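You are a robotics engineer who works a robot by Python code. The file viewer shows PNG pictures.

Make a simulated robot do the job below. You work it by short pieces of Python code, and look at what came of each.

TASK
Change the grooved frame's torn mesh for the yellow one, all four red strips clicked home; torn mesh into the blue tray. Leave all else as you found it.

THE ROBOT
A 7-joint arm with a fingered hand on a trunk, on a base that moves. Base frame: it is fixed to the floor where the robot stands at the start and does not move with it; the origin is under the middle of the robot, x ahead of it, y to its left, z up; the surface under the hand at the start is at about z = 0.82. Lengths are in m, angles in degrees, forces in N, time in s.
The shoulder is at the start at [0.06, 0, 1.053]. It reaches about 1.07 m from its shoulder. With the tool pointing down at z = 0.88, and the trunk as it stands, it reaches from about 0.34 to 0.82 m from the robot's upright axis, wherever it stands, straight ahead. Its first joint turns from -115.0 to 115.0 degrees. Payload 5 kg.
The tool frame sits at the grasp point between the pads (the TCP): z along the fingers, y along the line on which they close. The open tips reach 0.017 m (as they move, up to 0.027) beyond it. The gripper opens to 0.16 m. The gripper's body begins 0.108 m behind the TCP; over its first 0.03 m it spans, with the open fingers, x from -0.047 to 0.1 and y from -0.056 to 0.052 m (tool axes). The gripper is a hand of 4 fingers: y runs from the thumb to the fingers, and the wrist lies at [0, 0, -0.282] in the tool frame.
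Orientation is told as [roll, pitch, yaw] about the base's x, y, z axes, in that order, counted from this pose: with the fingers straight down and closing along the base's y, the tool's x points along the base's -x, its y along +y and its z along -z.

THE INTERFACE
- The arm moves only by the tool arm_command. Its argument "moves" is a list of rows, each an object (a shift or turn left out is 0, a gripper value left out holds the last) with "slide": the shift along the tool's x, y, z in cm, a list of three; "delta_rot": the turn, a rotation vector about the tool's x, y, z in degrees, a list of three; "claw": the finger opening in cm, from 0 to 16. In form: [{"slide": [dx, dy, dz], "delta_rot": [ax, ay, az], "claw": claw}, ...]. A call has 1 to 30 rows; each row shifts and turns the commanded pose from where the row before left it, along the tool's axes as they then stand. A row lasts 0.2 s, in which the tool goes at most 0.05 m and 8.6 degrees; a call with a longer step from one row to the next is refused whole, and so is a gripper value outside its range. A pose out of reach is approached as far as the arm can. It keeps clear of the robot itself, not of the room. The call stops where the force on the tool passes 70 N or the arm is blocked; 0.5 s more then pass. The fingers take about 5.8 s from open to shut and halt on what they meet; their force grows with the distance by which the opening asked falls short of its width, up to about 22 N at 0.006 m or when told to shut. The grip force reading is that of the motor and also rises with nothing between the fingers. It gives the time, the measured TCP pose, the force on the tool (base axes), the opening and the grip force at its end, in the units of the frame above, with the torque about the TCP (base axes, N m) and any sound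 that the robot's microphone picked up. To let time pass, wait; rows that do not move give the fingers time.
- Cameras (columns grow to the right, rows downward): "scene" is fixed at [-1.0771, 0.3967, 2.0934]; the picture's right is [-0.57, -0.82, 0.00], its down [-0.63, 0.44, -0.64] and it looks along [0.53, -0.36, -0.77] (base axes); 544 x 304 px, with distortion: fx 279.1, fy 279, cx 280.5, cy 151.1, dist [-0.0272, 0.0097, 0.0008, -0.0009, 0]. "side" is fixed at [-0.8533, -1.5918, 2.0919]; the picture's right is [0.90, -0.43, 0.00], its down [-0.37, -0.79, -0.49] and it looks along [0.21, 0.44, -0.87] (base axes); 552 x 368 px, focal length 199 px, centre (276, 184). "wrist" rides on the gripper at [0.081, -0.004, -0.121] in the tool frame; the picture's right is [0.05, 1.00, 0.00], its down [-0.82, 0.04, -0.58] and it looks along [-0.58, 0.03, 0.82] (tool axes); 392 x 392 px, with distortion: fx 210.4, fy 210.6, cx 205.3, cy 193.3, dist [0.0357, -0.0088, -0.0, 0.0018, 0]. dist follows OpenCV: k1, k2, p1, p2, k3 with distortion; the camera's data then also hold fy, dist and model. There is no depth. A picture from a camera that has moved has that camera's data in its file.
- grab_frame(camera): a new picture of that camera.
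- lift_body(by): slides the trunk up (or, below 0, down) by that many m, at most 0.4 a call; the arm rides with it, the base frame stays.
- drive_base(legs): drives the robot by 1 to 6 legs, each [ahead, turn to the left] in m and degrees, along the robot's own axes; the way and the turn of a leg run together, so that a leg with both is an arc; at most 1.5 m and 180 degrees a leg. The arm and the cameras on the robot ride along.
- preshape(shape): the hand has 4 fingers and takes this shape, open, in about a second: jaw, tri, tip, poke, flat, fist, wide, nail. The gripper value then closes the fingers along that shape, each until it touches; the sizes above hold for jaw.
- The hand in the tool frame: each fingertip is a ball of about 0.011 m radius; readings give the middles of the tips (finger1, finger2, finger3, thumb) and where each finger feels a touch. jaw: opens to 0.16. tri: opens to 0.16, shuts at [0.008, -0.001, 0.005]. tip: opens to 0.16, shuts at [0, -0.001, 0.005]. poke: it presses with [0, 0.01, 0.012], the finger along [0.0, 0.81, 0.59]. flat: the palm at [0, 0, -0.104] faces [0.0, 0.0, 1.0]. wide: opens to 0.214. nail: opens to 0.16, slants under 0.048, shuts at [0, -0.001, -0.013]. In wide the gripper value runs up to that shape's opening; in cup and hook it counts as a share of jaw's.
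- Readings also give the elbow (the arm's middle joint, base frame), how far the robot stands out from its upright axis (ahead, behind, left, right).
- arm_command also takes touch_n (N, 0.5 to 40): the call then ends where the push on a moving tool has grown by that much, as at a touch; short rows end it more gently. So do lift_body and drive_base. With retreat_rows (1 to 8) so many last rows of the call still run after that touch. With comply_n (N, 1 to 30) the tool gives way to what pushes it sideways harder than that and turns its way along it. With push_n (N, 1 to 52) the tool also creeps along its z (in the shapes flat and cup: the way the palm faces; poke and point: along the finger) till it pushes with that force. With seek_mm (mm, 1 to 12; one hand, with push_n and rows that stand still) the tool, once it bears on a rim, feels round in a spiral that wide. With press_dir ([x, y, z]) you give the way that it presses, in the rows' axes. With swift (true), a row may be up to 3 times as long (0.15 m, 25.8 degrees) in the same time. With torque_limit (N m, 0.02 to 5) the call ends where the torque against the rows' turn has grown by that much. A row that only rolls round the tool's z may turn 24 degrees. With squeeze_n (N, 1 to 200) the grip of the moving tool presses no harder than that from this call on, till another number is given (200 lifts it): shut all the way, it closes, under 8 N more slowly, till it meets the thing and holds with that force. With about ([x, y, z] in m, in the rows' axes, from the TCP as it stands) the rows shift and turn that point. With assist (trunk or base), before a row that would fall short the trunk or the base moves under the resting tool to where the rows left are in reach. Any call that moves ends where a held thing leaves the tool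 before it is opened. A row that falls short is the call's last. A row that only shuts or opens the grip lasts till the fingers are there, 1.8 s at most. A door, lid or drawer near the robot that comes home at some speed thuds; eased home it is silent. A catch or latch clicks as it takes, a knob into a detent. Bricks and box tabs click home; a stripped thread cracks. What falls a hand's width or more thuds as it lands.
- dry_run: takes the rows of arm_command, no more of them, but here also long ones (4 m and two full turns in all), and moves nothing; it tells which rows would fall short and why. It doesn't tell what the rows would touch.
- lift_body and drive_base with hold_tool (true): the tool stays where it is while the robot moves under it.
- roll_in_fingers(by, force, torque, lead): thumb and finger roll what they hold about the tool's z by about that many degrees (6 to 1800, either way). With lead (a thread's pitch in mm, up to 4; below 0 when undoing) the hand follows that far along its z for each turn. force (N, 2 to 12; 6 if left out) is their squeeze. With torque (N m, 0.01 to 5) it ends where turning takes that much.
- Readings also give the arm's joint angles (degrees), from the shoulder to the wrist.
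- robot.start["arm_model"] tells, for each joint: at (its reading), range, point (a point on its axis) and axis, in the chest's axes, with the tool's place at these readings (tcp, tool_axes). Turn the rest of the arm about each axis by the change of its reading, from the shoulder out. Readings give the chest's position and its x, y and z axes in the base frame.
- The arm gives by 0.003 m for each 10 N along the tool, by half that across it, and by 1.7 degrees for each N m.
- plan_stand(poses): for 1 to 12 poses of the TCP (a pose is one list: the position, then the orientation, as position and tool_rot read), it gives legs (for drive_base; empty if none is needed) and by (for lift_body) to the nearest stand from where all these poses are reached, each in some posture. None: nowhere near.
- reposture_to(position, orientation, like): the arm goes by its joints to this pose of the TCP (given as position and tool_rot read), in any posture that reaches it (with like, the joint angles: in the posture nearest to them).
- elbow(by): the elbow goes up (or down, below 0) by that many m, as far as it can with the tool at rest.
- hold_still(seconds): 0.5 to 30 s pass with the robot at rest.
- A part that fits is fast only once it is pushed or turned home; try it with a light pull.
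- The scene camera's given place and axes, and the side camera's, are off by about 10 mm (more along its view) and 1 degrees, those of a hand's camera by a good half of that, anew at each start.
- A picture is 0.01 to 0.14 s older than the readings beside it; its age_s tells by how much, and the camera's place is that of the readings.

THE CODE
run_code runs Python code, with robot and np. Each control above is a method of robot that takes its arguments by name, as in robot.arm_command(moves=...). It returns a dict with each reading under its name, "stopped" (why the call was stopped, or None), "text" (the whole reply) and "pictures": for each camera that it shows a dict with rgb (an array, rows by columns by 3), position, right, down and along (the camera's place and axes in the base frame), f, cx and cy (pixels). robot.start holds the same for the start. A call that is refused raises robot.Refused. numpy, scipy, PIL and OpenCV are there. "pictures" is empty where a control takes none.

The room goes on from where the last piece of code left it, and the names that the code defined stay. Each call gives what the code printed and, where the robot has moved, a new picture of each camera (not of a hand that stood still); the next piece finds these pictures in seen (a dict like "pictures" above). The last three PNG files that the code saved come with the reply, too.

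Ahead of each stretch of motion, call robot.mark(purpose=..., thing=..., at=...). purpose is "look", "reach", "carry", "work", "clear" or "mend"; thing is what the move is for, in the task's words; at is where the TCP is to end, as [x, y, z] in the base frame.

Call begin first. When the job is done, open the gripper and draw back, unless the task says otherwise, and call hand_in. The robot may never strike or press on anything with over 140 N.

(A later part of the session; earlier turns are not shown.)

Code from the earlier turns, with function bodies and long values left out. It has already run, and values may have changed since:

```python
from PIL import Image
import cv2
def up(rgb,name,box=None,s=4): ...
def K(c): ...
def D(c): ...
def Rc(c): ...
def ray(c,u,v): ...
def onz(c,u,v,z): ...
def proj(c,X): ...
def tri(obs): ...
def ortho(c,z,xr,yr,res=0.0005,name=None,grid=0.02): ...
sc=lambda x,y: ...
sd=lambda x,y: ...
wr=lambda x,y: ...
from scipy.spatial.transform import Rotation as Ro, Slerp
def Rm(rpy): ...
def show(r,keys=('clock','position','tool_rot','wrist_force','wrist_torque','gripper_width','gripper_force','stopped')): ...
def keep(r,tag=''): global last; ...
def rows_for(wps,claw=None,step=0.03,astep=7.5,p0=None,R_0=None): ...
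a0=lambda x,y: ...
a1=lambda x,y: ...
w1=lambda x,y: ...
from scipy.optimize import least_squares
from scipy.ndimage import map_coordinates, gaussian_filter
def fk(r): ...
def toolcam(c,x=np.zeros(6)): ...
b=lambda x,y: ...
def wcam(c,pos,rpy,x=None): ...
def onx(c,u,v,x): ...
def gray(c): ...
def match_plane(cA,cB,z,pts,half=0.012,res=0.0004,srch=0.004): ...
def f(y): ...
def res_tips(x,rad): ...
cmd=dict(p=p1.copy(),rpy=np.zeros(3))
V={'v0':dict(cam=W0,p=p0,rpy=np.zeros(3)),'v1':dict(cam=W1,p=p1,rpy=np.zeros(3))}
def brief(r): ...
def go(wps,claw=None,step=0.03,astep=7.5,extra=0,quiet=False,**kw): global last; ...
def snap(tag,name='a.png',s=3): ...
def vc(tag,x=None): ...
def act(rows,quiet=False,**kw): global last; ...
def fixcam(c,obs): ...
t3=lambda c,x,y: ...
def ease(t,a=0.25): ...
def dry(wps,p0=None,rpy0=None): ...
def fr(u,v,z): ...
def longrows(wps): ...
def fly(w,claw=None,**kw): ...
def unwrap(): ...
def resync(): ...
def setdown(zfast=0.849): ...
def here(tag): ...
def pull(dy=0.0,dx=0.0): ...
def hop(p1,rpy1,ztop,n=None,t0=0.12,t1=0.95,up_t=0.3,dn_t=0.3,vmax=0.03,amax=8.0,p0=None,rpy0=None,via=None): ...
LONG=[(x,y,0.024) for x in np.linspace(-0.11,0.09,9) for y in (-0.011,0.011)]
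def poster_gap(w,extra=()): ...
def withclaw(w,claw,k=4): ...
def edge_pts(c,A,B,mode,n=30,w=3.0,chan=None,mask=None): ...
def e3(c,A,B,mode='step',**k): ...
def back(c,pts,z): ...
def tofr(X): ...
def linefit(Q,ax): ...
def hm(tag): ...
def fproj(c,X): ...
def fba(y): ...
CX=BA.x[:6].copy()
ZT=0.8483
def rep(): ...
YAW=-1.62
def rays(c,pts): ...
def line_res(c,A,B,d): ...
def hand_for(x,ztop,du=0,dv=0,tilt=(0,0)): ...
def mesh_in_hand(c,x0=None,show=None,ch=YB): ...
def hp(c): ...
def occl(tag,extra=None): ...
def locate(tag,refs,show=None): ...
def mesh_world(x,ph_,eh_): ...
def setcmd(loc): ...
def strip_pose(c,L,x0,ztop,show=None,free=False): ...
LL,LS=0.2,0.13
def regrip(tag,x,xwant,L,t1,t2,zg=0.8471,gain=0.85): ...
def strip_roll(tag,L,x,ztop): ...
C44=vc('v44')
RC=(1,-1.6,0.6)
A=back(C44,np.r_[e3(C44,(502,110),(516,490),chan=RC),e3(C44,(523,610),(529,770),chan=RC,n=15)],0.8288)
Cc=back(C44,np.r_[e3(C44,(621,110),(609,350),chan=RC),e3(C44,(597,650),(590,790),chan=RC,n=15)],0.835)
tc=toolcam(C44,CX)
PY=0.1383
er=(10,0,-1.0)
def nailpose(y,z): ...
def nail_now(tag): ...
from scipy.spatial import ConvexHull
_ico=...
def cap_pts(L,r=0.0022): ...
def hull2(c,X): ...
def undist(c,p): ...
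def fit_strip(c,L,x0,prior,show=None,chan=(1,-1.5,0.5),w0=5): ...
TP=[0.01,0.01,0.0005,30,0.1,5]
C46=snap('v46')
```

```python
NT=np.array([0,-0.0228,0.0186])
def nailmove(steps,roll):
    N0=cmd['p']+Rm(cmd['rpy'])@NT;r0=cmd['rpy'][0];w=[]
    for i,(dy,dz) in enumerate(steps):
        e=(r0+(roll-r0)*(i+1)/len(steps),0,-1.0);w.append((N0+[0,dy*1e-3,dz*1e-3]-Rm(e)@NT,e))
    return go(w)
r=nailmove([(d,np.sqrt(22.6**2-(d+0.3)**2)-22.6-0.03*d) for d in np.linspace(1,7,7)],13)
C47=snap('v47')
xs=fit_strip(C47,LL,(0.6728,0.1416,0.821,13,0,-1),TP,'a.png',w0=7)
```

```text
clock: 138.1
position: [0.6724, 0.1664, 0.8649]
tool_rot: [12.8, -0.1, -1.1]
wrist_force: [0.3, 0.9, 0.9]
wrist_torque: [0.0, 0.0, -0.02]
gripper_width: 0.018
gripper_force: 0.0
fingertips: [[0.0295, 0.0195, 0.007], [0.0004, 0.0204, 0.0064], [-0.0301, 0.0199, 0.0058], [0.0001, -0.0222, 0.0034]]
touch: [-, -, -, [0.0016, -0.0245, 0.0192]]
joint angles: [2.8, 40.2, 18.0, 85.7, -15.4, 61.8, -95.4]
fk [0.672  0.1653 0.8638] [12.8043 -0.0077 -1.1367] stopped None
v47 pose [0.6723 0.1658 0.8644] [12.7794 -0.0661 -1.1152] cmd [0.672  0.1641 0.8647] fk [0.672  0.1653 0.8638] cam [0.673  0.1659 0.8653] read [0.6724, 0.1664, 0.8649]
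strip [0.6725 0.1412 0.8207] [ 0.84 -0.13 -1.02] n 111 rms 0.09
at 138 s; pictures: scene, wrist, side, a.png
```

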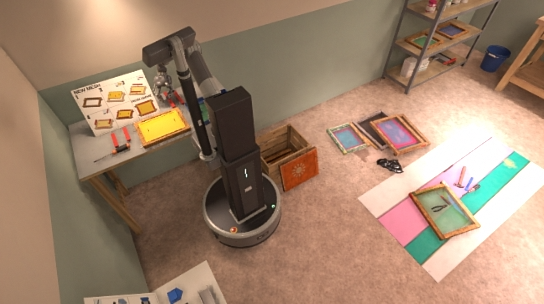

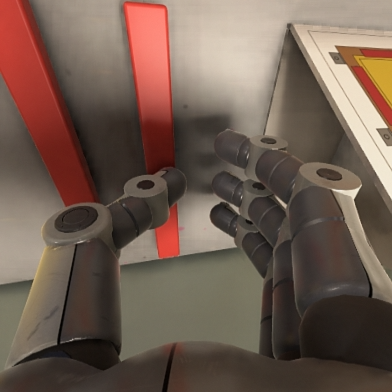

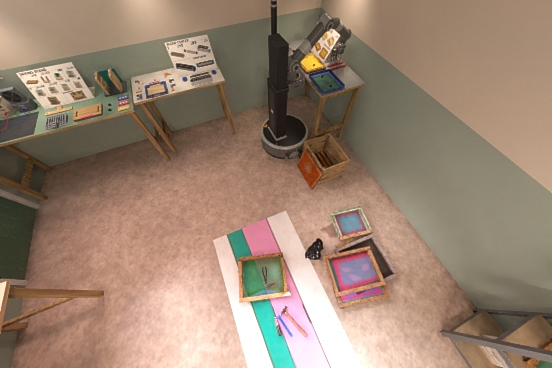

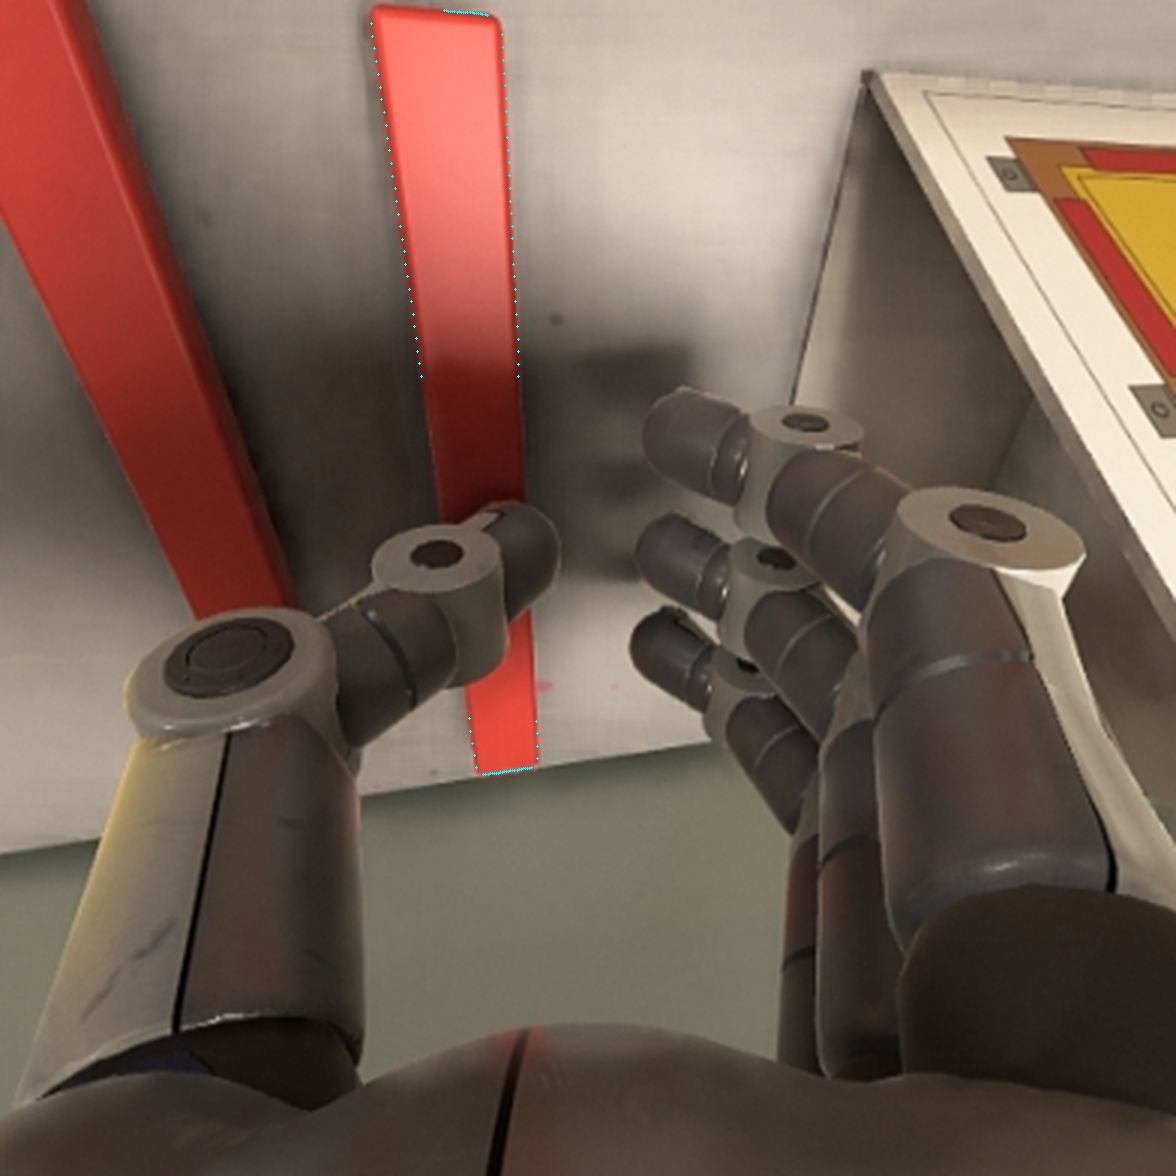

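```python
p=cmd['p'].copy();e=cmd['rpy'].copy()
r=go([(p+[0,0,0.002],e,None,0.001),(p+[0,-0.001,0.007],e,None,0.003),((0.668,0.152,0.872),(6,0,-1.0),3.2,0.005),((0.6635,0.1412,0.869),(0,0,-1.0),3.2,0.004)],astep=3,extra=1)
C48=snap('v48')
xs=fit_strip(C48,LL,(0.6725,0.1412,0.8206,0,0,-1),TP,'a.png')
x=strip_pose(V['v48']['cam'],LL,(-0.009,0,0),V['v48']['p'][2]-0.840)
```

```text
clock: 140.8
position: [0.6651, 0.1417, 0.8678]
tool_rot: [0.0, 0.0, -1.1]
wrist_force: [-0.5, 0.3, -0.1]
wrist_torque: [0.0, 0.02, -0.01]
gripper_width: 0.0317
gripper_force: 0.0
fingertips: [[0.03, 0.0258, 0.0074], [-0.0003, 0.0252, 0.0056], [-0.0298, 0.0256, 0.0066], [0.0001, -0.0278, 0.0033]]
joint angles: [-5.5, 38.7, 11.3, 85.2, -26.7, 66.8, -88.2]
fk [0.6634 0.1423 0.8676] [-0.0243  0.0076 -1.0565] stopped None
v48 pose [0.6639 0.1423 0.868 ] [-0.0141 -0.0267 -1.0907] cmd [0.6635 0.1412 0.869 ] fk [0.6634 0.1423 0.8676] cam [0.6638 0.1427 0.8689] read [0.6651, 0.1417, 0.8678]
strip [0.6723 0.1406 0.8205] [-0.92 -0.08 -0.95] n 118 rms 0.08
strip in tool: x -8.47 y -1.22 mm yaw -0.12  y at tcp -1.23 [0.07, 0.12, -0.0, -0.08, -0.08, -0.14, 0.21, -0.06, -0.1]
at 141 s; pictures: scene, wrist, side, a.png
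```

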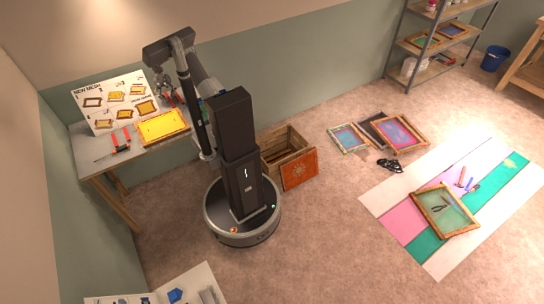

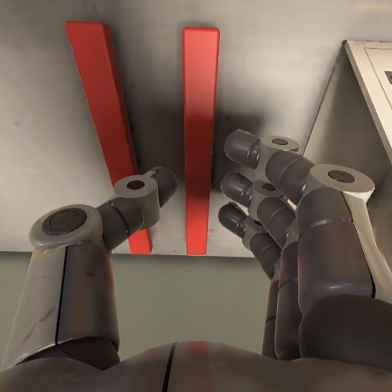

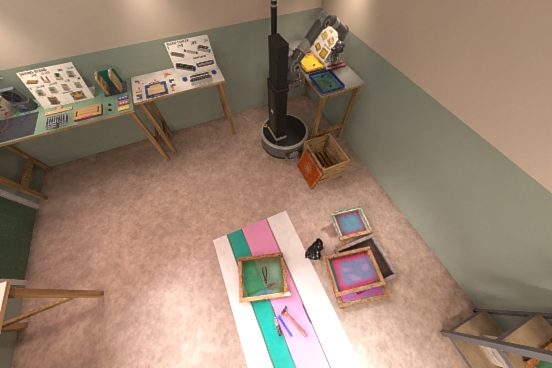

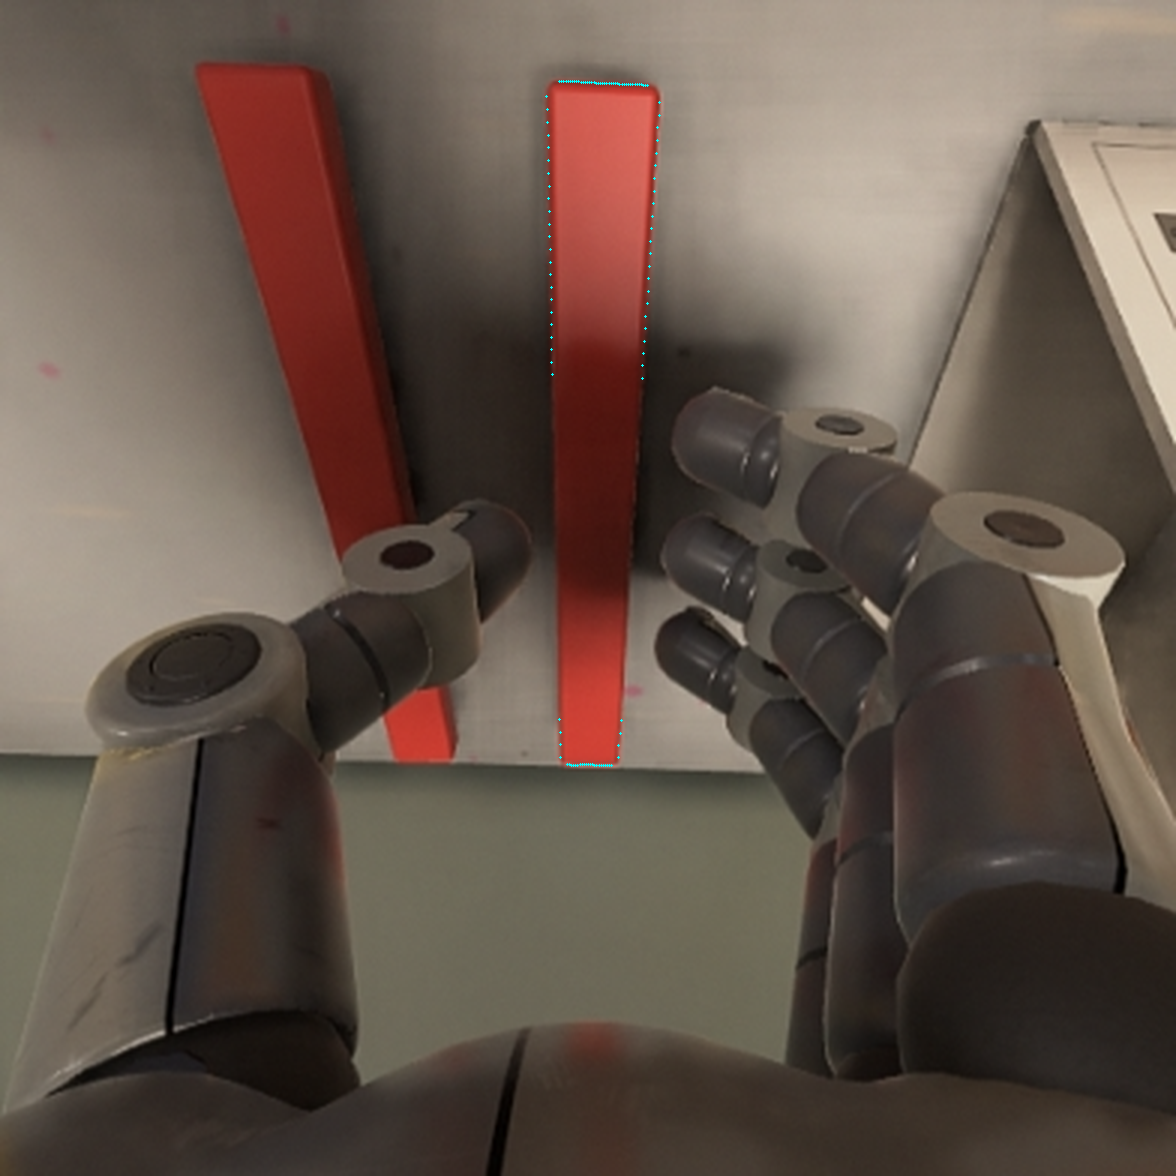

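```python
def inhand(tag,L,x,zt,show='a.png',roll=0,chan=(1,-1.5,0.5)):
    c=wcam(V[tag]['cam'],np.zeros(3),(0,0,0))
    return fit_strip(c,L,(-x[0],x[1],-zt-0.02+0.0005,roll,0,-np.degrees(x[2])),[0.01,0.01,0.0005,30,0.3,5],show,chan,w0=4)
def regrip(tag,x,xwant,L,t1,t2,zg=0.844,gain=0.85):
    v=V[tag];here(tag);R=Rm(v['rpy']);e=cmd['rpy'].copy();e[2]-=np.degrees(x[2])*0.6
    d=R@np.array([x[0]-xwant,x[1]-x[0]*x[2]+0.0004,0])*gain;p=cmd['p']+d
    r=go([((p[0],p[1],cmd['p'][2]-0.008),e,None,0.005),((p[0],p[1],zg+0.002),e,None,0.005),((p[0],p[1],zg),e,None,0.002)],quiet=True)
    snap(t1,None);x=strip_pose(V[t1]['cam'],L,(xwant,0,0),V[t1]['p'][2]-0.840,'a.png')
    assert abs(x[1]-x[0]*x[2]+0.0004)<0.0007 and abs(V[t1]['p'][2]-zg)<0.0011,'off centre'
    return shut(x,L,t2)
def shut(x,L,t2):
    r=act([dict(claw=0),{}])
    snap(t2,None);zt=V[t2]['p'][2]-0.840;x=strip_pose(V[t2]['cam'],L,x,zt)
    return x,zt,inhand(t2,L,x,zt)
robot.mark(purpose='reach',thing='far long red strip',at=[0.6635,0.1412,0.844])
x,zt,h=regrip('v48',x,-0.009,LL,'v49','v50')
```

```text
v49 pose [0.6636 0.1409 0.844 ] [-0.0283  0.0097 -1.1074] cmd [0.6634 0.1416 0.844 ] fk [0.6632 0.1408 0.8438] cam [0.6649 0.1414 0.8441] read [0.6633, 0.1406, 0.8442]
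strip in tool: x -9.14 y -0.73 mm yaw -0.14  y at tcp -0.75 [0.06, 0.15, -0.0, -0.08, -0.08, -0.16, 0.32, -0.04, -0.15]
clock: 143.8
position: [0.6632, 0.1406, 0.8442]
tool_rot: [0.0, 0.0, -1.1]
wrist_force: [-0.3, 0.1, -0.4]
mean force: [0.15, 0.02, 0.32]
wrist_torque: [0.01, 0.0, -0.03]
gripper_width: 0.0179
gripper_force: 21.9
fingertips: [[0.0295, 0.0182, 0.0068], [0.0005, 0.0175, 0.0067], [-0.03, 0.0188, 0.0057], [0.0001, -0.0212, 0.0041]]
touch: [[0.0304, 0.0097, 0.0065], [0.0, 0.0099, 0.0063], [-0.0303, 0.011, 0.0061], [0.0005, -0.0116, 0.0039]]
joint angles: [-5.4, 40.4, 11.2, 86.1, -26.2, 63.7, -86.9]
fk [0.6631 0.1408 0.8438] [-0.0202  0.0055 -1.1521] stopped None
v50 pose [0.6635 0.1409 0.844 ] [-0.0299  0.0011 -1.1026] cmd [0.6634 0.1416 0.844 ] fk [0.6631 0.1408 0.8438] cam [0.6648 0.1414 0.844 ] read [0.6632, 0.1406, 0.8442]
strip in tool: x -9.13 y -0.57 mm yaw -0.68  y at tcp -0.68 [0.04, 0.11, 0.07, -0.02, -0.13, -0.26, 0.45, -0.15, -0.07]
strip [ 0.0091 -0.0017 -0.0233] [-3.92 -0.14  0.69] n 138 rms 0.08
at 144 s; pictures: scene, wrist, side, a.png
```

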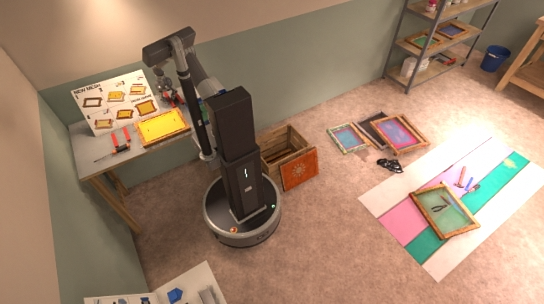

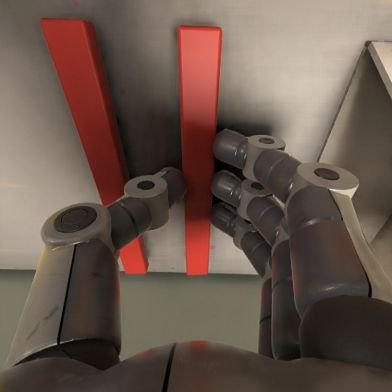

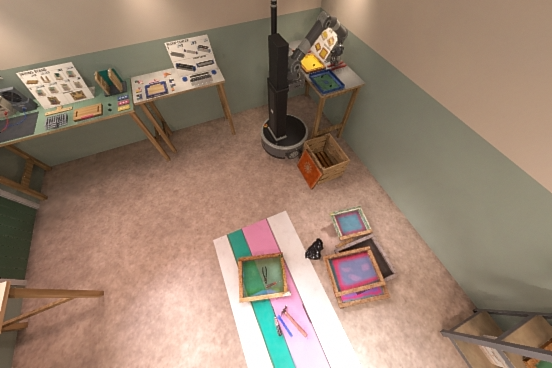

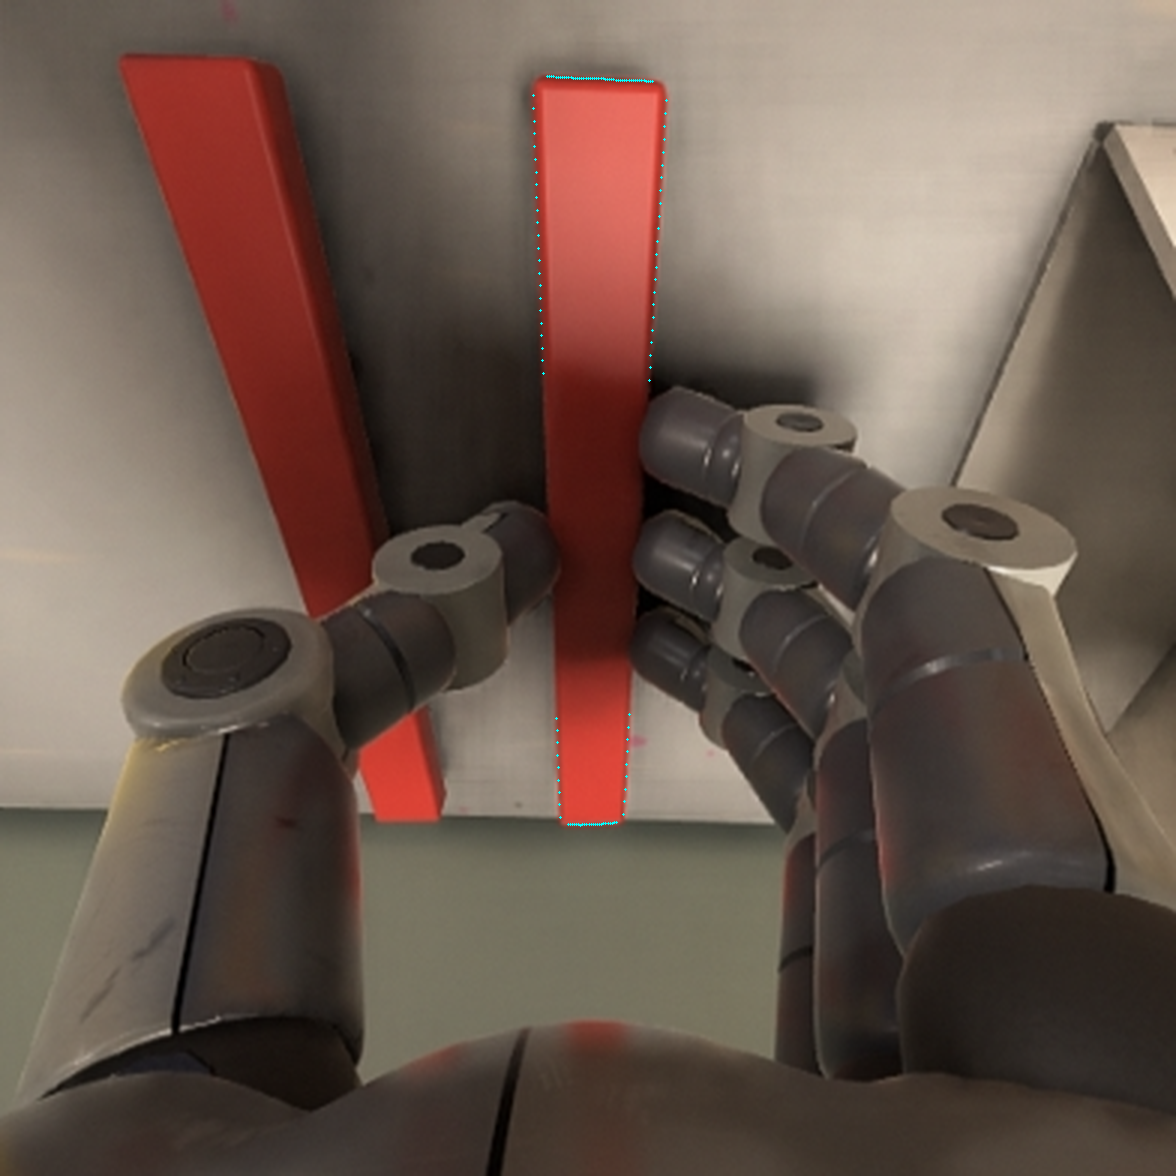

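```python
def home_of(tag,L,x0):
    v=V[tag];p=v['p']+v.get('dp',0);x=strip_pose(v['cam'],L,x0,p[2]-0.860);R=Rm(v['rpy'])
    X=p+R@np.array([x[0],x[1],p[2]-0.858]);print(tag,X,'frame uv',tofr(X[None])[0],'yaw',v['rpy'][2]-np.degrees(x[2]));return X
for t,L,x0 in(('v21',LL,(-0.01,-0.0015,0)),('v22',LL,(-0.01,0,0)),('v15',LL,(-0.006,-0.0005,0)),('v16',LL,(-0.009,0,0)),('v2',LS,(-0.029,0,0)),('v3',LS,(-0.0305,0,0)),('v9',LS,(-0.034,0.004,0)),('v10',LS,(-0.0335,0,0))): home_of(t,L,x0)
# groove edges
C27=vc('v27');C6=vc('v6');C7=vc('v7')
print('left groove',linefit(tofr(back(C27,e3(C27,(786,242),(758,400)),ZT)),1),linefit(tofr(back(C27,e3(C27,(809,242),(779,400)),ZT)),1))
print('left groove end',tofr(back(C27,e3(C27,(791,235),(806,235),n=3),ZT)))
print('near groove',linefit(tofr(back(C27,e3(C27,(400,23),(680,42)),ZT)),0),linefit(tofr(back(C27,e3(C27,(700,8),(900,17),'dark',w=2),ZT)),0))
print('near groove end',tofr(back(C27,e3(C27,(688,14),(686,38),n=3),ZT)))
```

```text
strip in tool: x -10.27 y -1.26 mm yaw 0.16  y at tcp -1.23 [-0.01, 0.03, 0.04, -0.01, -0.21, 0.09, 0.03, -0.03, 0.0]
v21 [0.5306 0.2734 0.858 ] frame uv [ 0.1029 -0.0002] yaw -91.72715854349148
strip in tool: x -9.96 y -0.12 mm yaw 0.28  y at tcp -0.07 [0.0, 0.04, 0.07, 0.02, -0.05, -0.23, 0.39, -0.1, -0.12]
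v22 [0.5305 0.2735 0.858 ] frame uv [ 0.1028 -0.0001] yaw -91.64902443070696
strip in tool: x -5.88 y -0.68 mm yaw 0.27  y at tcp -0.65 [-0.02, 0.02, 0.04, -0.0, -0.08, -0.0, 0.61, -0.14, -0.25]
v15 [0.3249 0.2794 0.858 ] frame uv [-0.1029  0.    ] yaw -91.63198806741036
strip in tool: x -9.27 y -0.12 mm yaw 0.08  y at tcp -0.11 [0.02, 0.01, 0.03, 0.01, -0.09, -0.06, 0.83, -0.19, -0.15]
v16 [0.325  0.2794 0.858 ] frame uv [-0.1028 -0.    ] yaw -91.56650349869345
strip in tool: x -29.23 y 0.43 mm yaw 0.58  y at tcp 0.73 [-0.04, 0.04, 0.02, -0.03, 0.08, -0.03, -0.05]
v2 [0.432  0.4095 0.858 ] frame uv [0.0004 0.1331] yaw -1.6242067734500703
strip in tool: x -30.69 y 0.19 mm yaw 0.13  y at tcp 0.26 [-0.05, 0.06, 0.18, -0.18, 0.12, -0.19, 0.08]
v3 [0.4321 0.4095 0.858 ] frame uv [0.0006 0.1331] yaw -1.632801649279283
strip in tool: x -33.64 y 4.15 mm yaw 0.15  y at tcp 4.24 [-0.07, 0.09, -0.07, 0.04, 0.02, -0.11, 0.09]
v9 [0.4233 0.1433 0.858 ] frame uv [-0.0007 -0.1333] yaw 178.42724489769412
strip in tool: x -33.42 y -0.17 mm yaw 0.17  y at tcp -0.06 [-0.07, 0.07, 0.17, -0.16, 0.17, 0.1, -0.25]
v10 [0.4232 0.1434 0.858 ] frame uv [-0.0008 -0.1332] yaw 178.37852749774612
left groove mean 0.1300 at -0.044 slope -0.15 deg rms 0.06 mm mean 0.1363 at -0.045 slope 0.25 deg rms 0.13 mm
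left groove end [[-0.0657  0.1311]
 [-0.0657  0.133 ]
 [-0.0657  0.1349]]
near groove mean -0.1000 at 0.069 slope -0.04 deg rms 0.06 mm mean -0.1061 at 0.125 slope 0.01 deg rms 0.08 mm
near groove end [[-0.1049  0.1006]
 [-0.1031  0.1005]
 [-0.1011  0.1008]]
at 144 s; pictures: none, as the robot has not moved
```

```python
HOME=dict(far=(0.1029,0.0,-90),near=(-0.1029,0.0,-90),left=(0.0006,0.1332,0),right=(-0.0006,-0.1332,-180))
def rib(x,zt,roll): return np.array([x[0],x[1]+0.0145*np.sin(np.radians(roll))*1.15,zt+0.02])
def hand_over(name,x,zt,roll,gap,hroll=0):
    u,v,a=HOME[name];yaw=YAW+a+np.degrees(x[2]);e=np.array([hroll,0,yaw])
    return fr(u,v,ZT+gap)-Rm(e)@rib(x,zt,roll),e
def rib_err(name,x,zt,roll,loc,L):
    R=Rm(loc[1]);X=loc[0]+R@rib(x,zt,roll);u,v,a=HOME[name];d=tofr(X[None])[0]-[u,v]
    dy=(loc[1][2]-np.degrees(x[2])-YAW-a+180)%360-180
    print('rib off (u,v) mm',d*1e3,'yaw %.2f (ends %.2f mm)'%(dy,np.radians(dy)*L/2*1e3),'rib bottom above frame %.1f'%((X[2]-ZT)*1e3))
roll=-3.5
p,e=hand_over('far',x,zt,roll,0.009);print(p,e)
robot.mark(purpose='carry',thing='far long red strip',at=[float(p[0]),float(p[1]),0.867])
w=hop(p,e,0.905,t0=0.16,t1=0.92,up_t=0.3,dn_t=0.25,vmax=0.024,via=(0.52,0.125))
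print(poster_gap(w,LONG),[a[0].round(3).tolist() for a in w]);dry(w)
assert poster_gap(w,LONG)>0.014
r=fly(w,extra=1)
snap('v51',None);x=strip_pose(V['v51']['cam'],LL,x,zt);h=inhand('v51',LL,x,zt,roll=-3,chan=(1,-1.6,0.6))
L51=locate('v51',['v23','v22','v21'],'b.png')
rib_err('far',x,zt,roll,L51,LL)
```

```text
[0.5326 0.2827 0.8813] [  0.       0.     -92.2984]
0.0165 [[0.663, 0.142, 0.861], [0.663, 0.142, 0.878], [0.663, 0.142, 0.891], [0.658, 0.141, 0.9], [0.646, 0.14, 0.905], [0.627, 0.14, 0.905], [0.605, 0.143, 0.905], [0.585, 0.15, 0.905], [0.569, 0.16, 0.905], [0.556, 0.173, 0.905], [0.545, 0.189, 0.905], [0.538, 0.209, 0.905], [0.533, 0.231, 0.905], [0.532, 0.255, 0.904], [0.532, 0.272, 0.9], [0.532, 0.281, 0.891], [0.533, 0.283, 0.884], [0.533, 0.283, 0.881]]
18 every row is in reach
fingertips at the last pose, as now bent (base frame): [[0.552, 0.312, 0.875], [0.551, 0.282, 0.875], [0.551, 0.252, 0.875], [0.512, 0.283, 0.877]]
clock: 148.0
position: [0.5334, 0.2827, 0.8816]
tool_rot: [0.1, 0.1, -92.3]
wrist_force: [-0.1, 0.1, -0.6]
wrist_torque: [0.0, 0.03, 0.02]
gripper_width: 0.0178
gripper_force: 21.6
fingertips: [[0.0295, 0.0182, 0.0068], [0.0005, 0.0175, 0.0067], [-0.03, 0.0188, 0.0057], [0.0001, -0.0212, 0.0041]]
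touch: [[0.0293, 0.0102, 0.0056], [-0.0002, 0.0096, 0.0061], [-0.0303, 0.0106, 0.0057], [0.0, -0.0119, 0.004]]
joint angles: [-33.5, 28.2, -3.4, 100.2, -14.0, 60.2, 15.3]
fk [0.5327 0.283  0.8811] [  0.0949   0.1691 -92.312 ] stopped None
v51 pose [0.5332 0.2828 0.8812] [  0.1073   0.1133 -92.3004] cmd [0.5326 0.2827 0.8813] fk [0.5327 0.283  0.8811] cam [0.5342 0.2825 0.881 ] read [0.5334, 0.2827, 0.8816]
strip in tool: x -9.10 y -0.51 mm yaw -0.70  y at tcp -0.63 [0.02, 0.07, 0.06, -0.0, -0.05, -0.24, 0.31, -0.1, -0.05]
strip [ 0.0091 -0.0017 -0.0234] [-4.03 -0.05  0.7 ] n 139 rms 0.08
locate v51 12671 corr 0.89 d [-0.2552  0.0109 -0.1195] [ 0.0045 -0.0015  0.0094] -> [0.533  0.2828 0.8811] [  0.1117   0.1119 -92.291 ]
rib off (u,v) mm [0.5053 0.2652] yaw 0.03 (ends 0.06 mm) rib bottom above frame 8.8
at 148 s; pictures: scene, wrist, side, a.png, b.png
```

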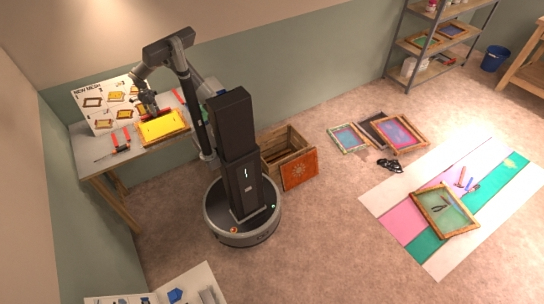

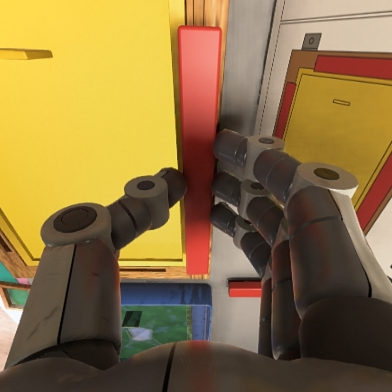

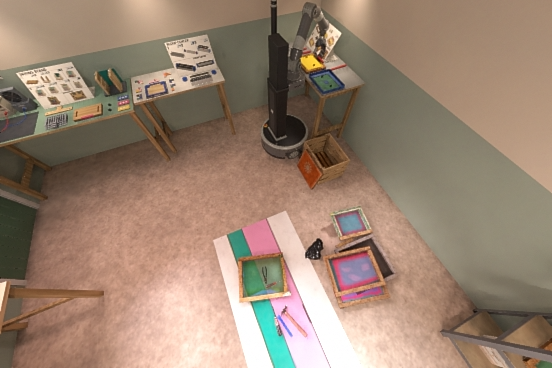

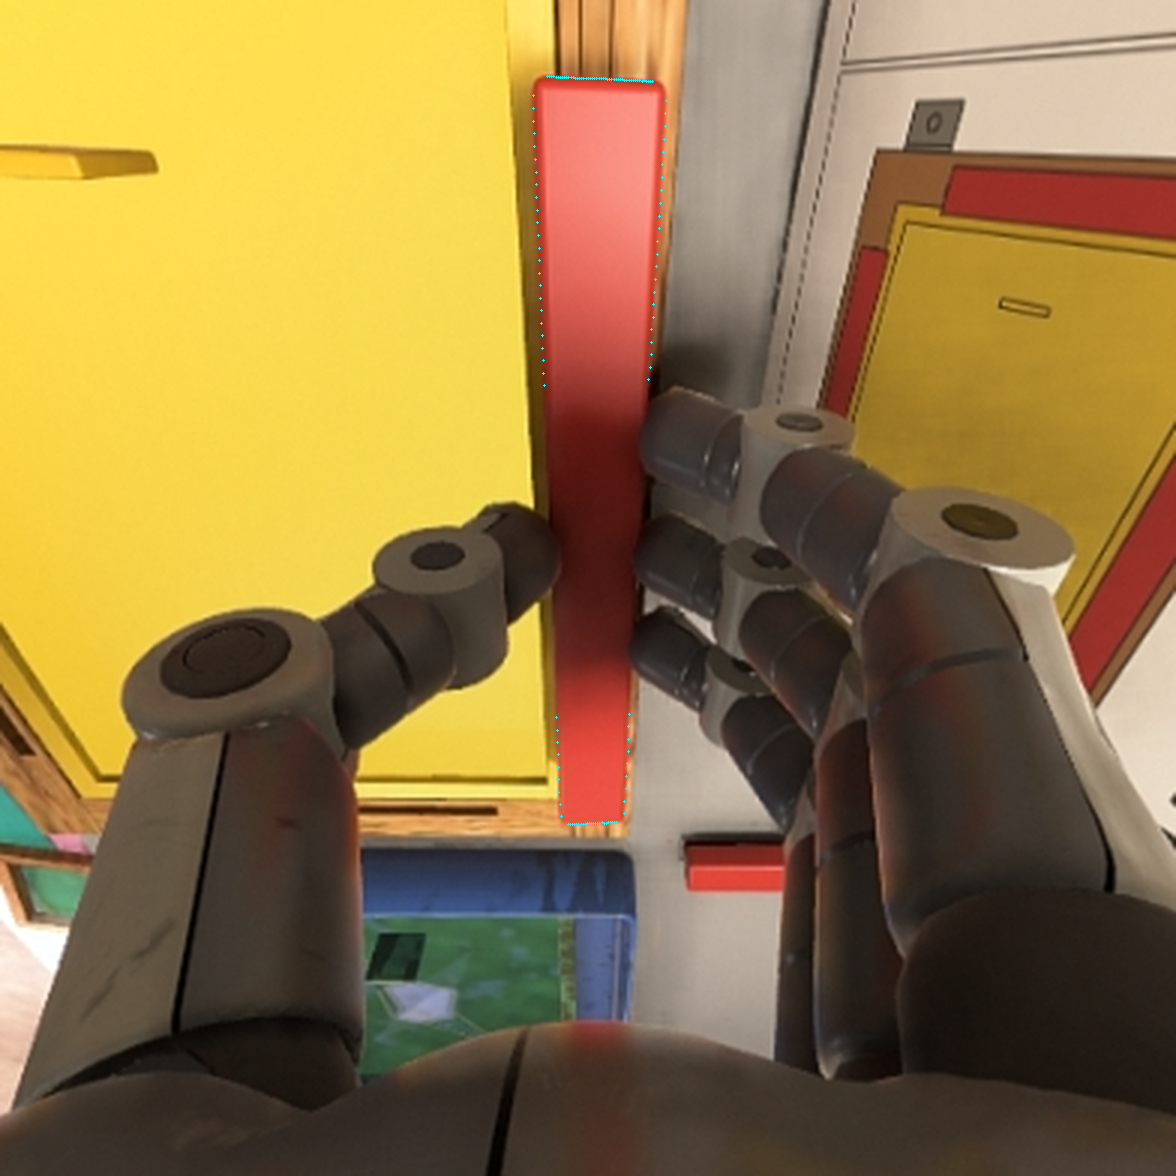

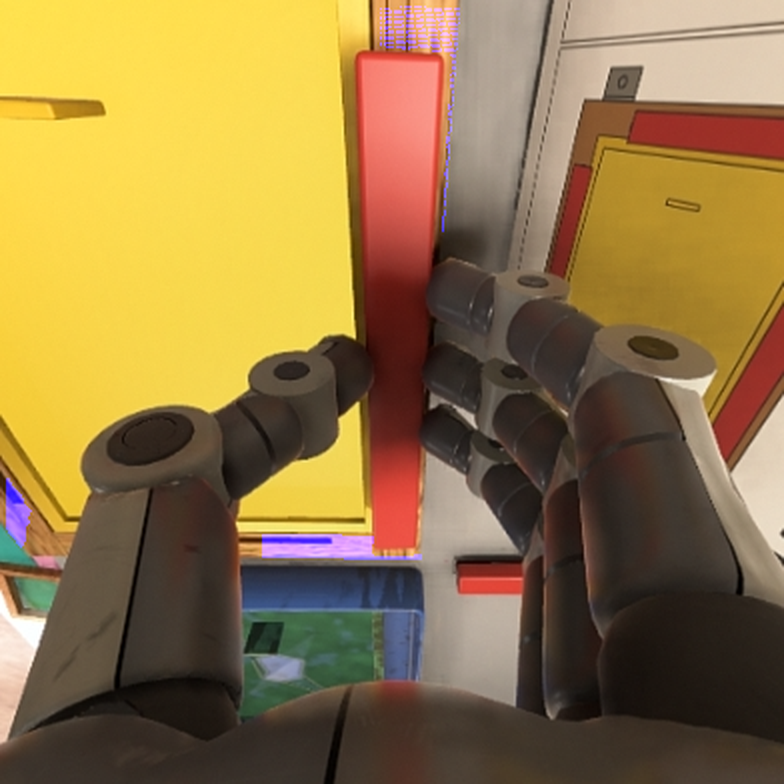

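```python
c=wcam(V['v51']['cam'],*L51)
print('yellow right edge',linefit(tofr(back(c,e3(c,(370,797),(550,799),chan=(0,1,-0.5)),ZT)),1),linefit(tofr(back(c,e3(c,(85,797),(110,797),chan=(0,1,-0.5),n=8),ZT)),1))
print('yellow near edge',linefit(tofr(back(c,e3(c,(5,681),(75,790),chan=(0,1,-0.5)),ZT)),0))
def insert(name,x,zt,roll,loc,gain=0.8,hroll=0):
    setcmd(loc);p,e=hand_over(name,x,zt,roll,0.003,hroll)
    p[:2]=cmd['p'][:2]+gain*(p[:2]-cmd['p'][:2]);e=cmd['rpy']+np.array([0,0,gain])*(e-cmd['rpy'])
    return go([(p,e,None,0.002),(p-[0,0,0.012],e,None,0.001)],touch_n=3)
r=insert('far',x,zt,roll,L51)
snap('v52',None);x=strip_pose(V['v52']['cam'],LL,x,zt);h=inhand('v52',LL,x,zt,roll=-3,chan=(1,-1.6,0.6))
L52=locate('v52',['v23','v22','v21'])
rib_err('far',x,zt,roll,L52,LL)
```

```text
yellow right edge mean -0.1249 at 0.050 slope 0.46 deg rms 0.07 mm mean -0.1258 at -0.089 slope 1.86 deg rms 0.05 mm
yellow near edge mean -0.0949 at -0.092 slope -0.00 deg rms 0.07 mm
clock: 151.4
position: [0.5339, 0.2829, 0.8667]
tool_rot: [0.2, 0.1, -92.2]
wrist_force: [0.2, 0.3, 1.6]
wrist_torque: [-0.03, -0.05, 0.02]
gripper_width: 0.0179
gripper_force: 21.8
fingertips: [[0.0295, 0.0182, 0.0068], [0.0005, 0.0175, 0.0067], [-0.0294, 0.0179, 0.006], [0.0001, -0.0212, 0.0041]]
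touch: [[0.0297, 0.0099, 0.006], [-0.0004, 0.0096, 0.0056], [-0.0299, 0.0096, 0.0059], [-0.0001, -0.0127, 0.0042]]
joint angles: [-33.5, 29.3, -3.3, 100.9, -13.4, 57.9, 16.0]
stopped in row 15: the force on the tool changed by as much as was asked; the commanded pose now lies on the row's line, as far along as the tool got
fk [0.5323 0.2829 0.8667] [  0.2731   0.1305 -92.1761] stopped stopped in row 15: the force on the tool changed by as much as was asked; the commanded pose now lies on the row's line, as far along as the tool got
v52 pose [0.5329 0.2828 0.8668] [  0.2528   0.1267 -92.2087] cmd [0.533  0.2829 0.8667] fk [0.5323 0.2829 0.8667] cam [0.5332 0.2824 0.8671] read [0.5339, 0.2829, 0.8667]
strip in tool: x -9.23 y -0.75 mm yaw -0.50  y at tcp -0.83 [0.07, 0.02, -0.06, 0.0, -0.13, 0.05, 1.23, -0.17, -0.19]
strip [ 0.0093 -0.0009 -0.0231] [-0.62 -0.7   0.5 ] n 138 rms 0.09
locate v52 14622 corr 0.88 d [-0.6294  0.1544 -0.2346] [-0.014   0.0095 -0.0041] -> [0.5323 0.2829 0.8666] [  0.2388   0.1362 -92.2127]
rib off (u,v) mm [-0.3231  0.22  ] yaw -0.09 (ends -0.16 mm) rib bottom above frame -5.7
at 151 s; pictures: scene, wrist, side, a.png
```

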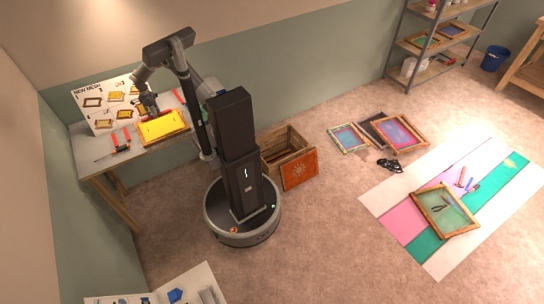

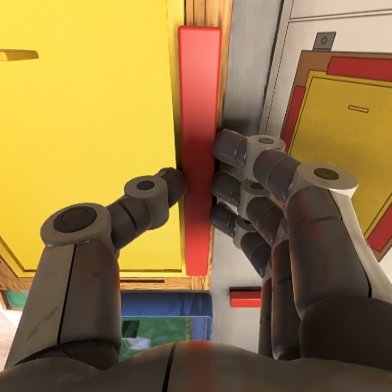

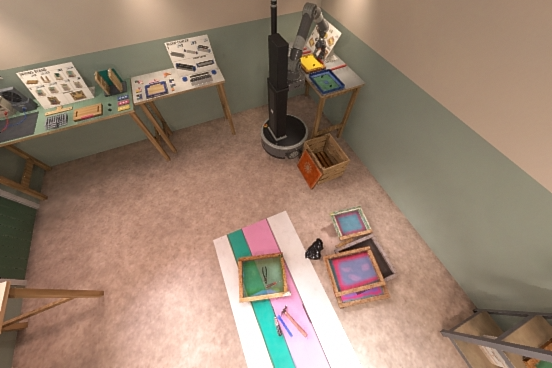

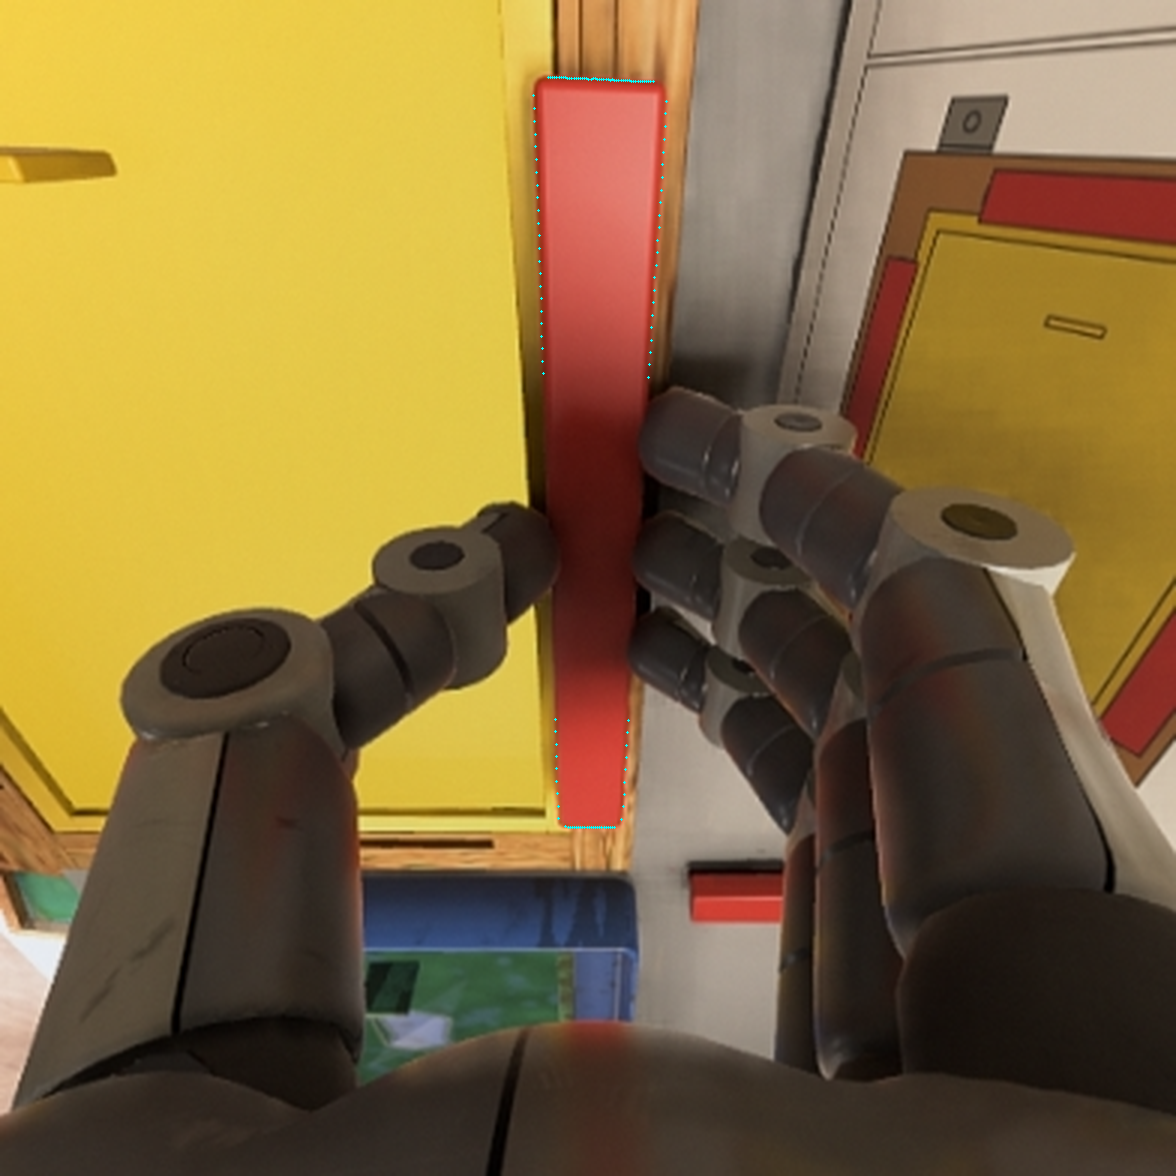

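```python
def over_top(x,tag):
    r=act([dict(claw=3.0)],quiet=True)
    p=cmd['p'].copy();e=cmd['rpy'].copy();R=Rm(e);d=R@np.array([x[0],x[1]-0.0243,0]);d[2]=0
    r=go([(p+[0,0,0.008],e),(p+d*0.04+[0,0,0.015],e),(p+d*0.22+[0,0,0.020],e),(p+d*0.55+[0,0,0.022],e),(p+d*0.87+[0,0,0.021],e),(p+d+[0,0,0.018],e)])
    snap(tag)
robot.mark(purpose='work',thing='far long red strip',at=[0.506,0.274,0.878])
setcmd(L52)
over_top(x,'v53')
L53=locate('v53',['v23','v22','v21'])
xs=fit_strip(wcam(V['v53']['cam'],*L53),LL,(0.5306,0.2735,0.8415,0,0,YAW-90),[0.0005,0.0005,0.01,5,2,0.3],'a.png',chan=(1,-1.6,0.6))
```

```text
clock: 154.4
position: [0.5065, 0.2733, 0.8852]
tool_rot: [0.1, 0.1, -92.3]
wrist_force: [0.2, 0.0, 0.5]
wrist_torque: [0.0, -0.01, 0.0]
gripper_width: 0.0312
gripper_force: 0.1
fingertips: [[0.0301, 0.026, 0.0071], [-0.0001, 0.0239, 0.0057], [-0.0299, 0.0257, 0.0064], [-0.0002, -0.0276, 0.0043]]
joint angles: [-34.1, 24.6, -3.2, 105.4, -13.7, 58.2, 16.7]
fk [0.5067 0.2745 0.885 ] [  0.1502   0.2075 -92.2592] stopped None
v53 pose [0.5067 0.274  0.8851] [  0.1389   0.1411 -92.2793] cmd [0.5069 0.2747 0.8846] fk [0.5067 0.2745 0.885 ] cam [0.507  0.2738 0.885 ] read [0.5065, 0.2733, 0.8852]
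locate v53 14146 corr 0.90 d [ 0.2669  0.2282 -0.296 ] [ 0.0079  0.0036 -0.0013] -> [0.507  0.2743 0.8848] [  0.1468   0.1446 -92.2807]
strip [0.5315 0.2735 0.8405] [ -0.34  -1.   -91.84] n 135 rms 0.10
at 154 s; pictures: scene, wrist, side, a.png
```

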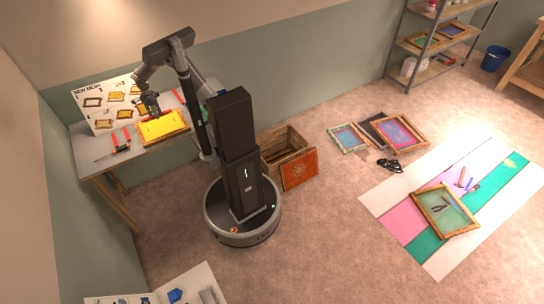

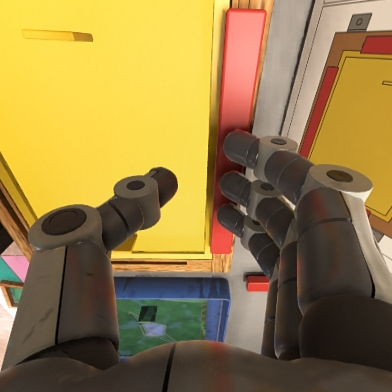

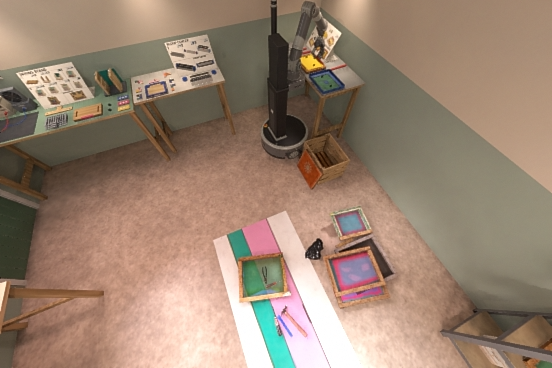

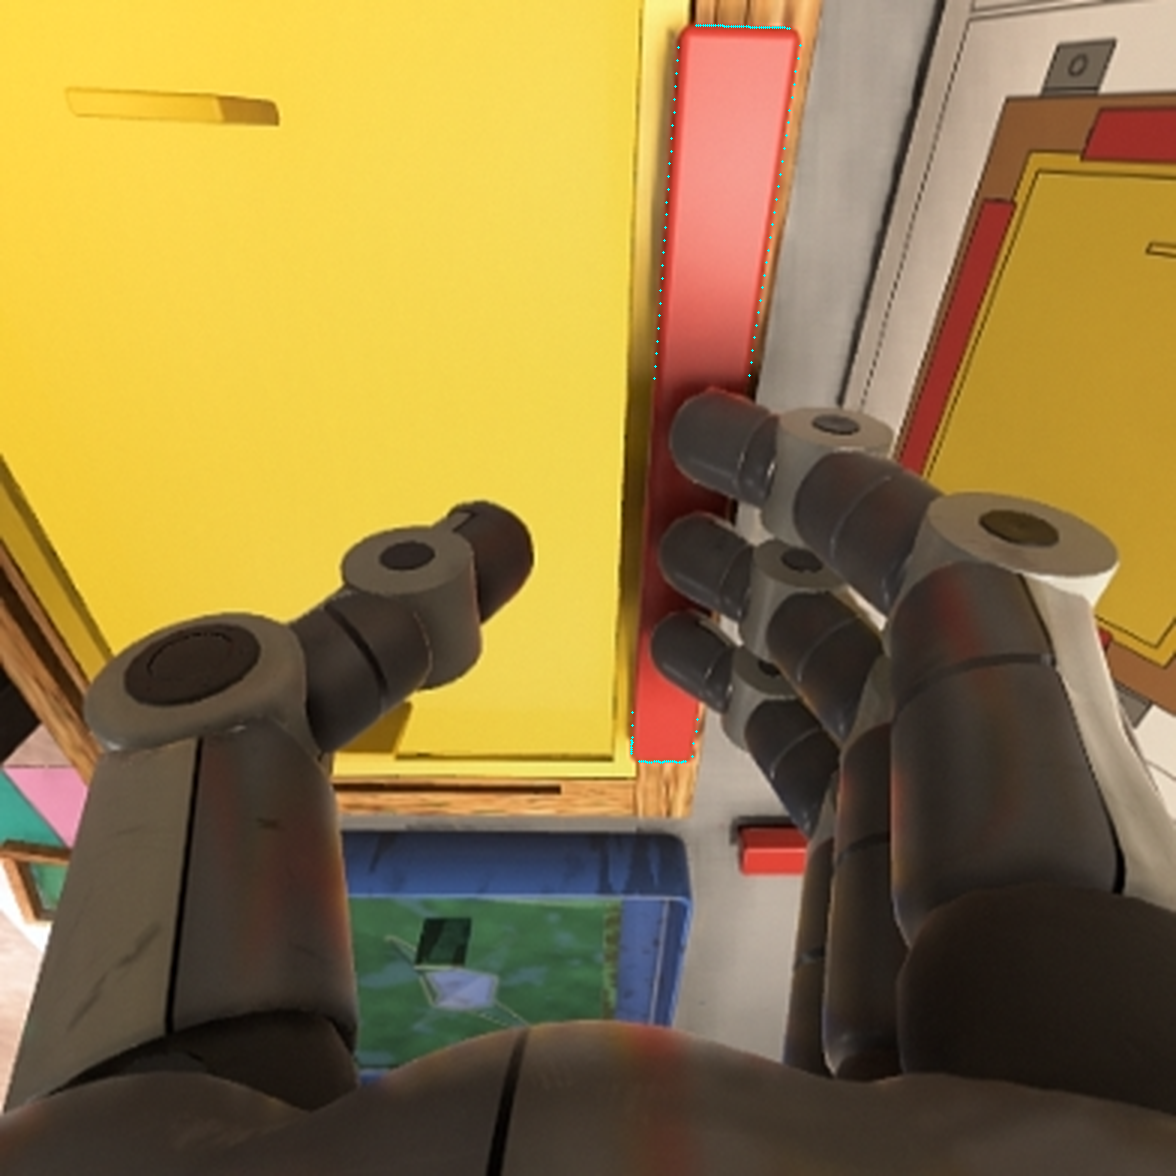

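```python
r=act([dict(slide=[0,0,0.15]) for _ in range(11)],touch_n=20)
snap('v54')
```

```text
clock: 157.2
position: [0.5081, 0.2757, 0.8787]
tool_rot: [0.8, 0.2, -92.2]
wrist_force: [-0.5, 0.2, 6.9]
wrist_torque: [0.03, -0.17, -0.02]
gripper_width: 0.0313
gripper_force: 0.0
fingertips: [[0.0295, 0.0278, 0.007], [0.0001, 0.0258, 0.0069], [-0.0301, 0.0264, 0.007], [-0.0002, -0.0276, 0.0043]]
touch: [[0.0307, 0.025, 0.0186], [-0.0005, 0.0253, 0.0193], [-0.0308, 0.026, 0.0184], -]
joint angles: [-34.5, 25.0, -3.3, 105.8, -13.7, 56.7, 17.7]
heard: snap
stopped in row 11: the force on the tool changed by as much as was asked; the commanded pose now lies on the row's line, as far along as the tool got
fk [0.5072 0.2757 0.8792] [  0.7836   0.1072 -92.2079] stopped stopped in row 11: the force on the tool changed by as much as was asked; the commanded pose now lies on the row's line, as far along as the tool got
v54 pose [0.5077 0.2758 0.8791] [  0.7772   0.0978 -92.1931] cmd [0.5076 0.2757 0.879 ] fk [0.5072 0.2757 0.8792] cam [0.5081 0.2761 0.8795] read [0.5081, 0.2757, 0.8787]
at 157 s; pictures: scene, wrist, side, a.png
```

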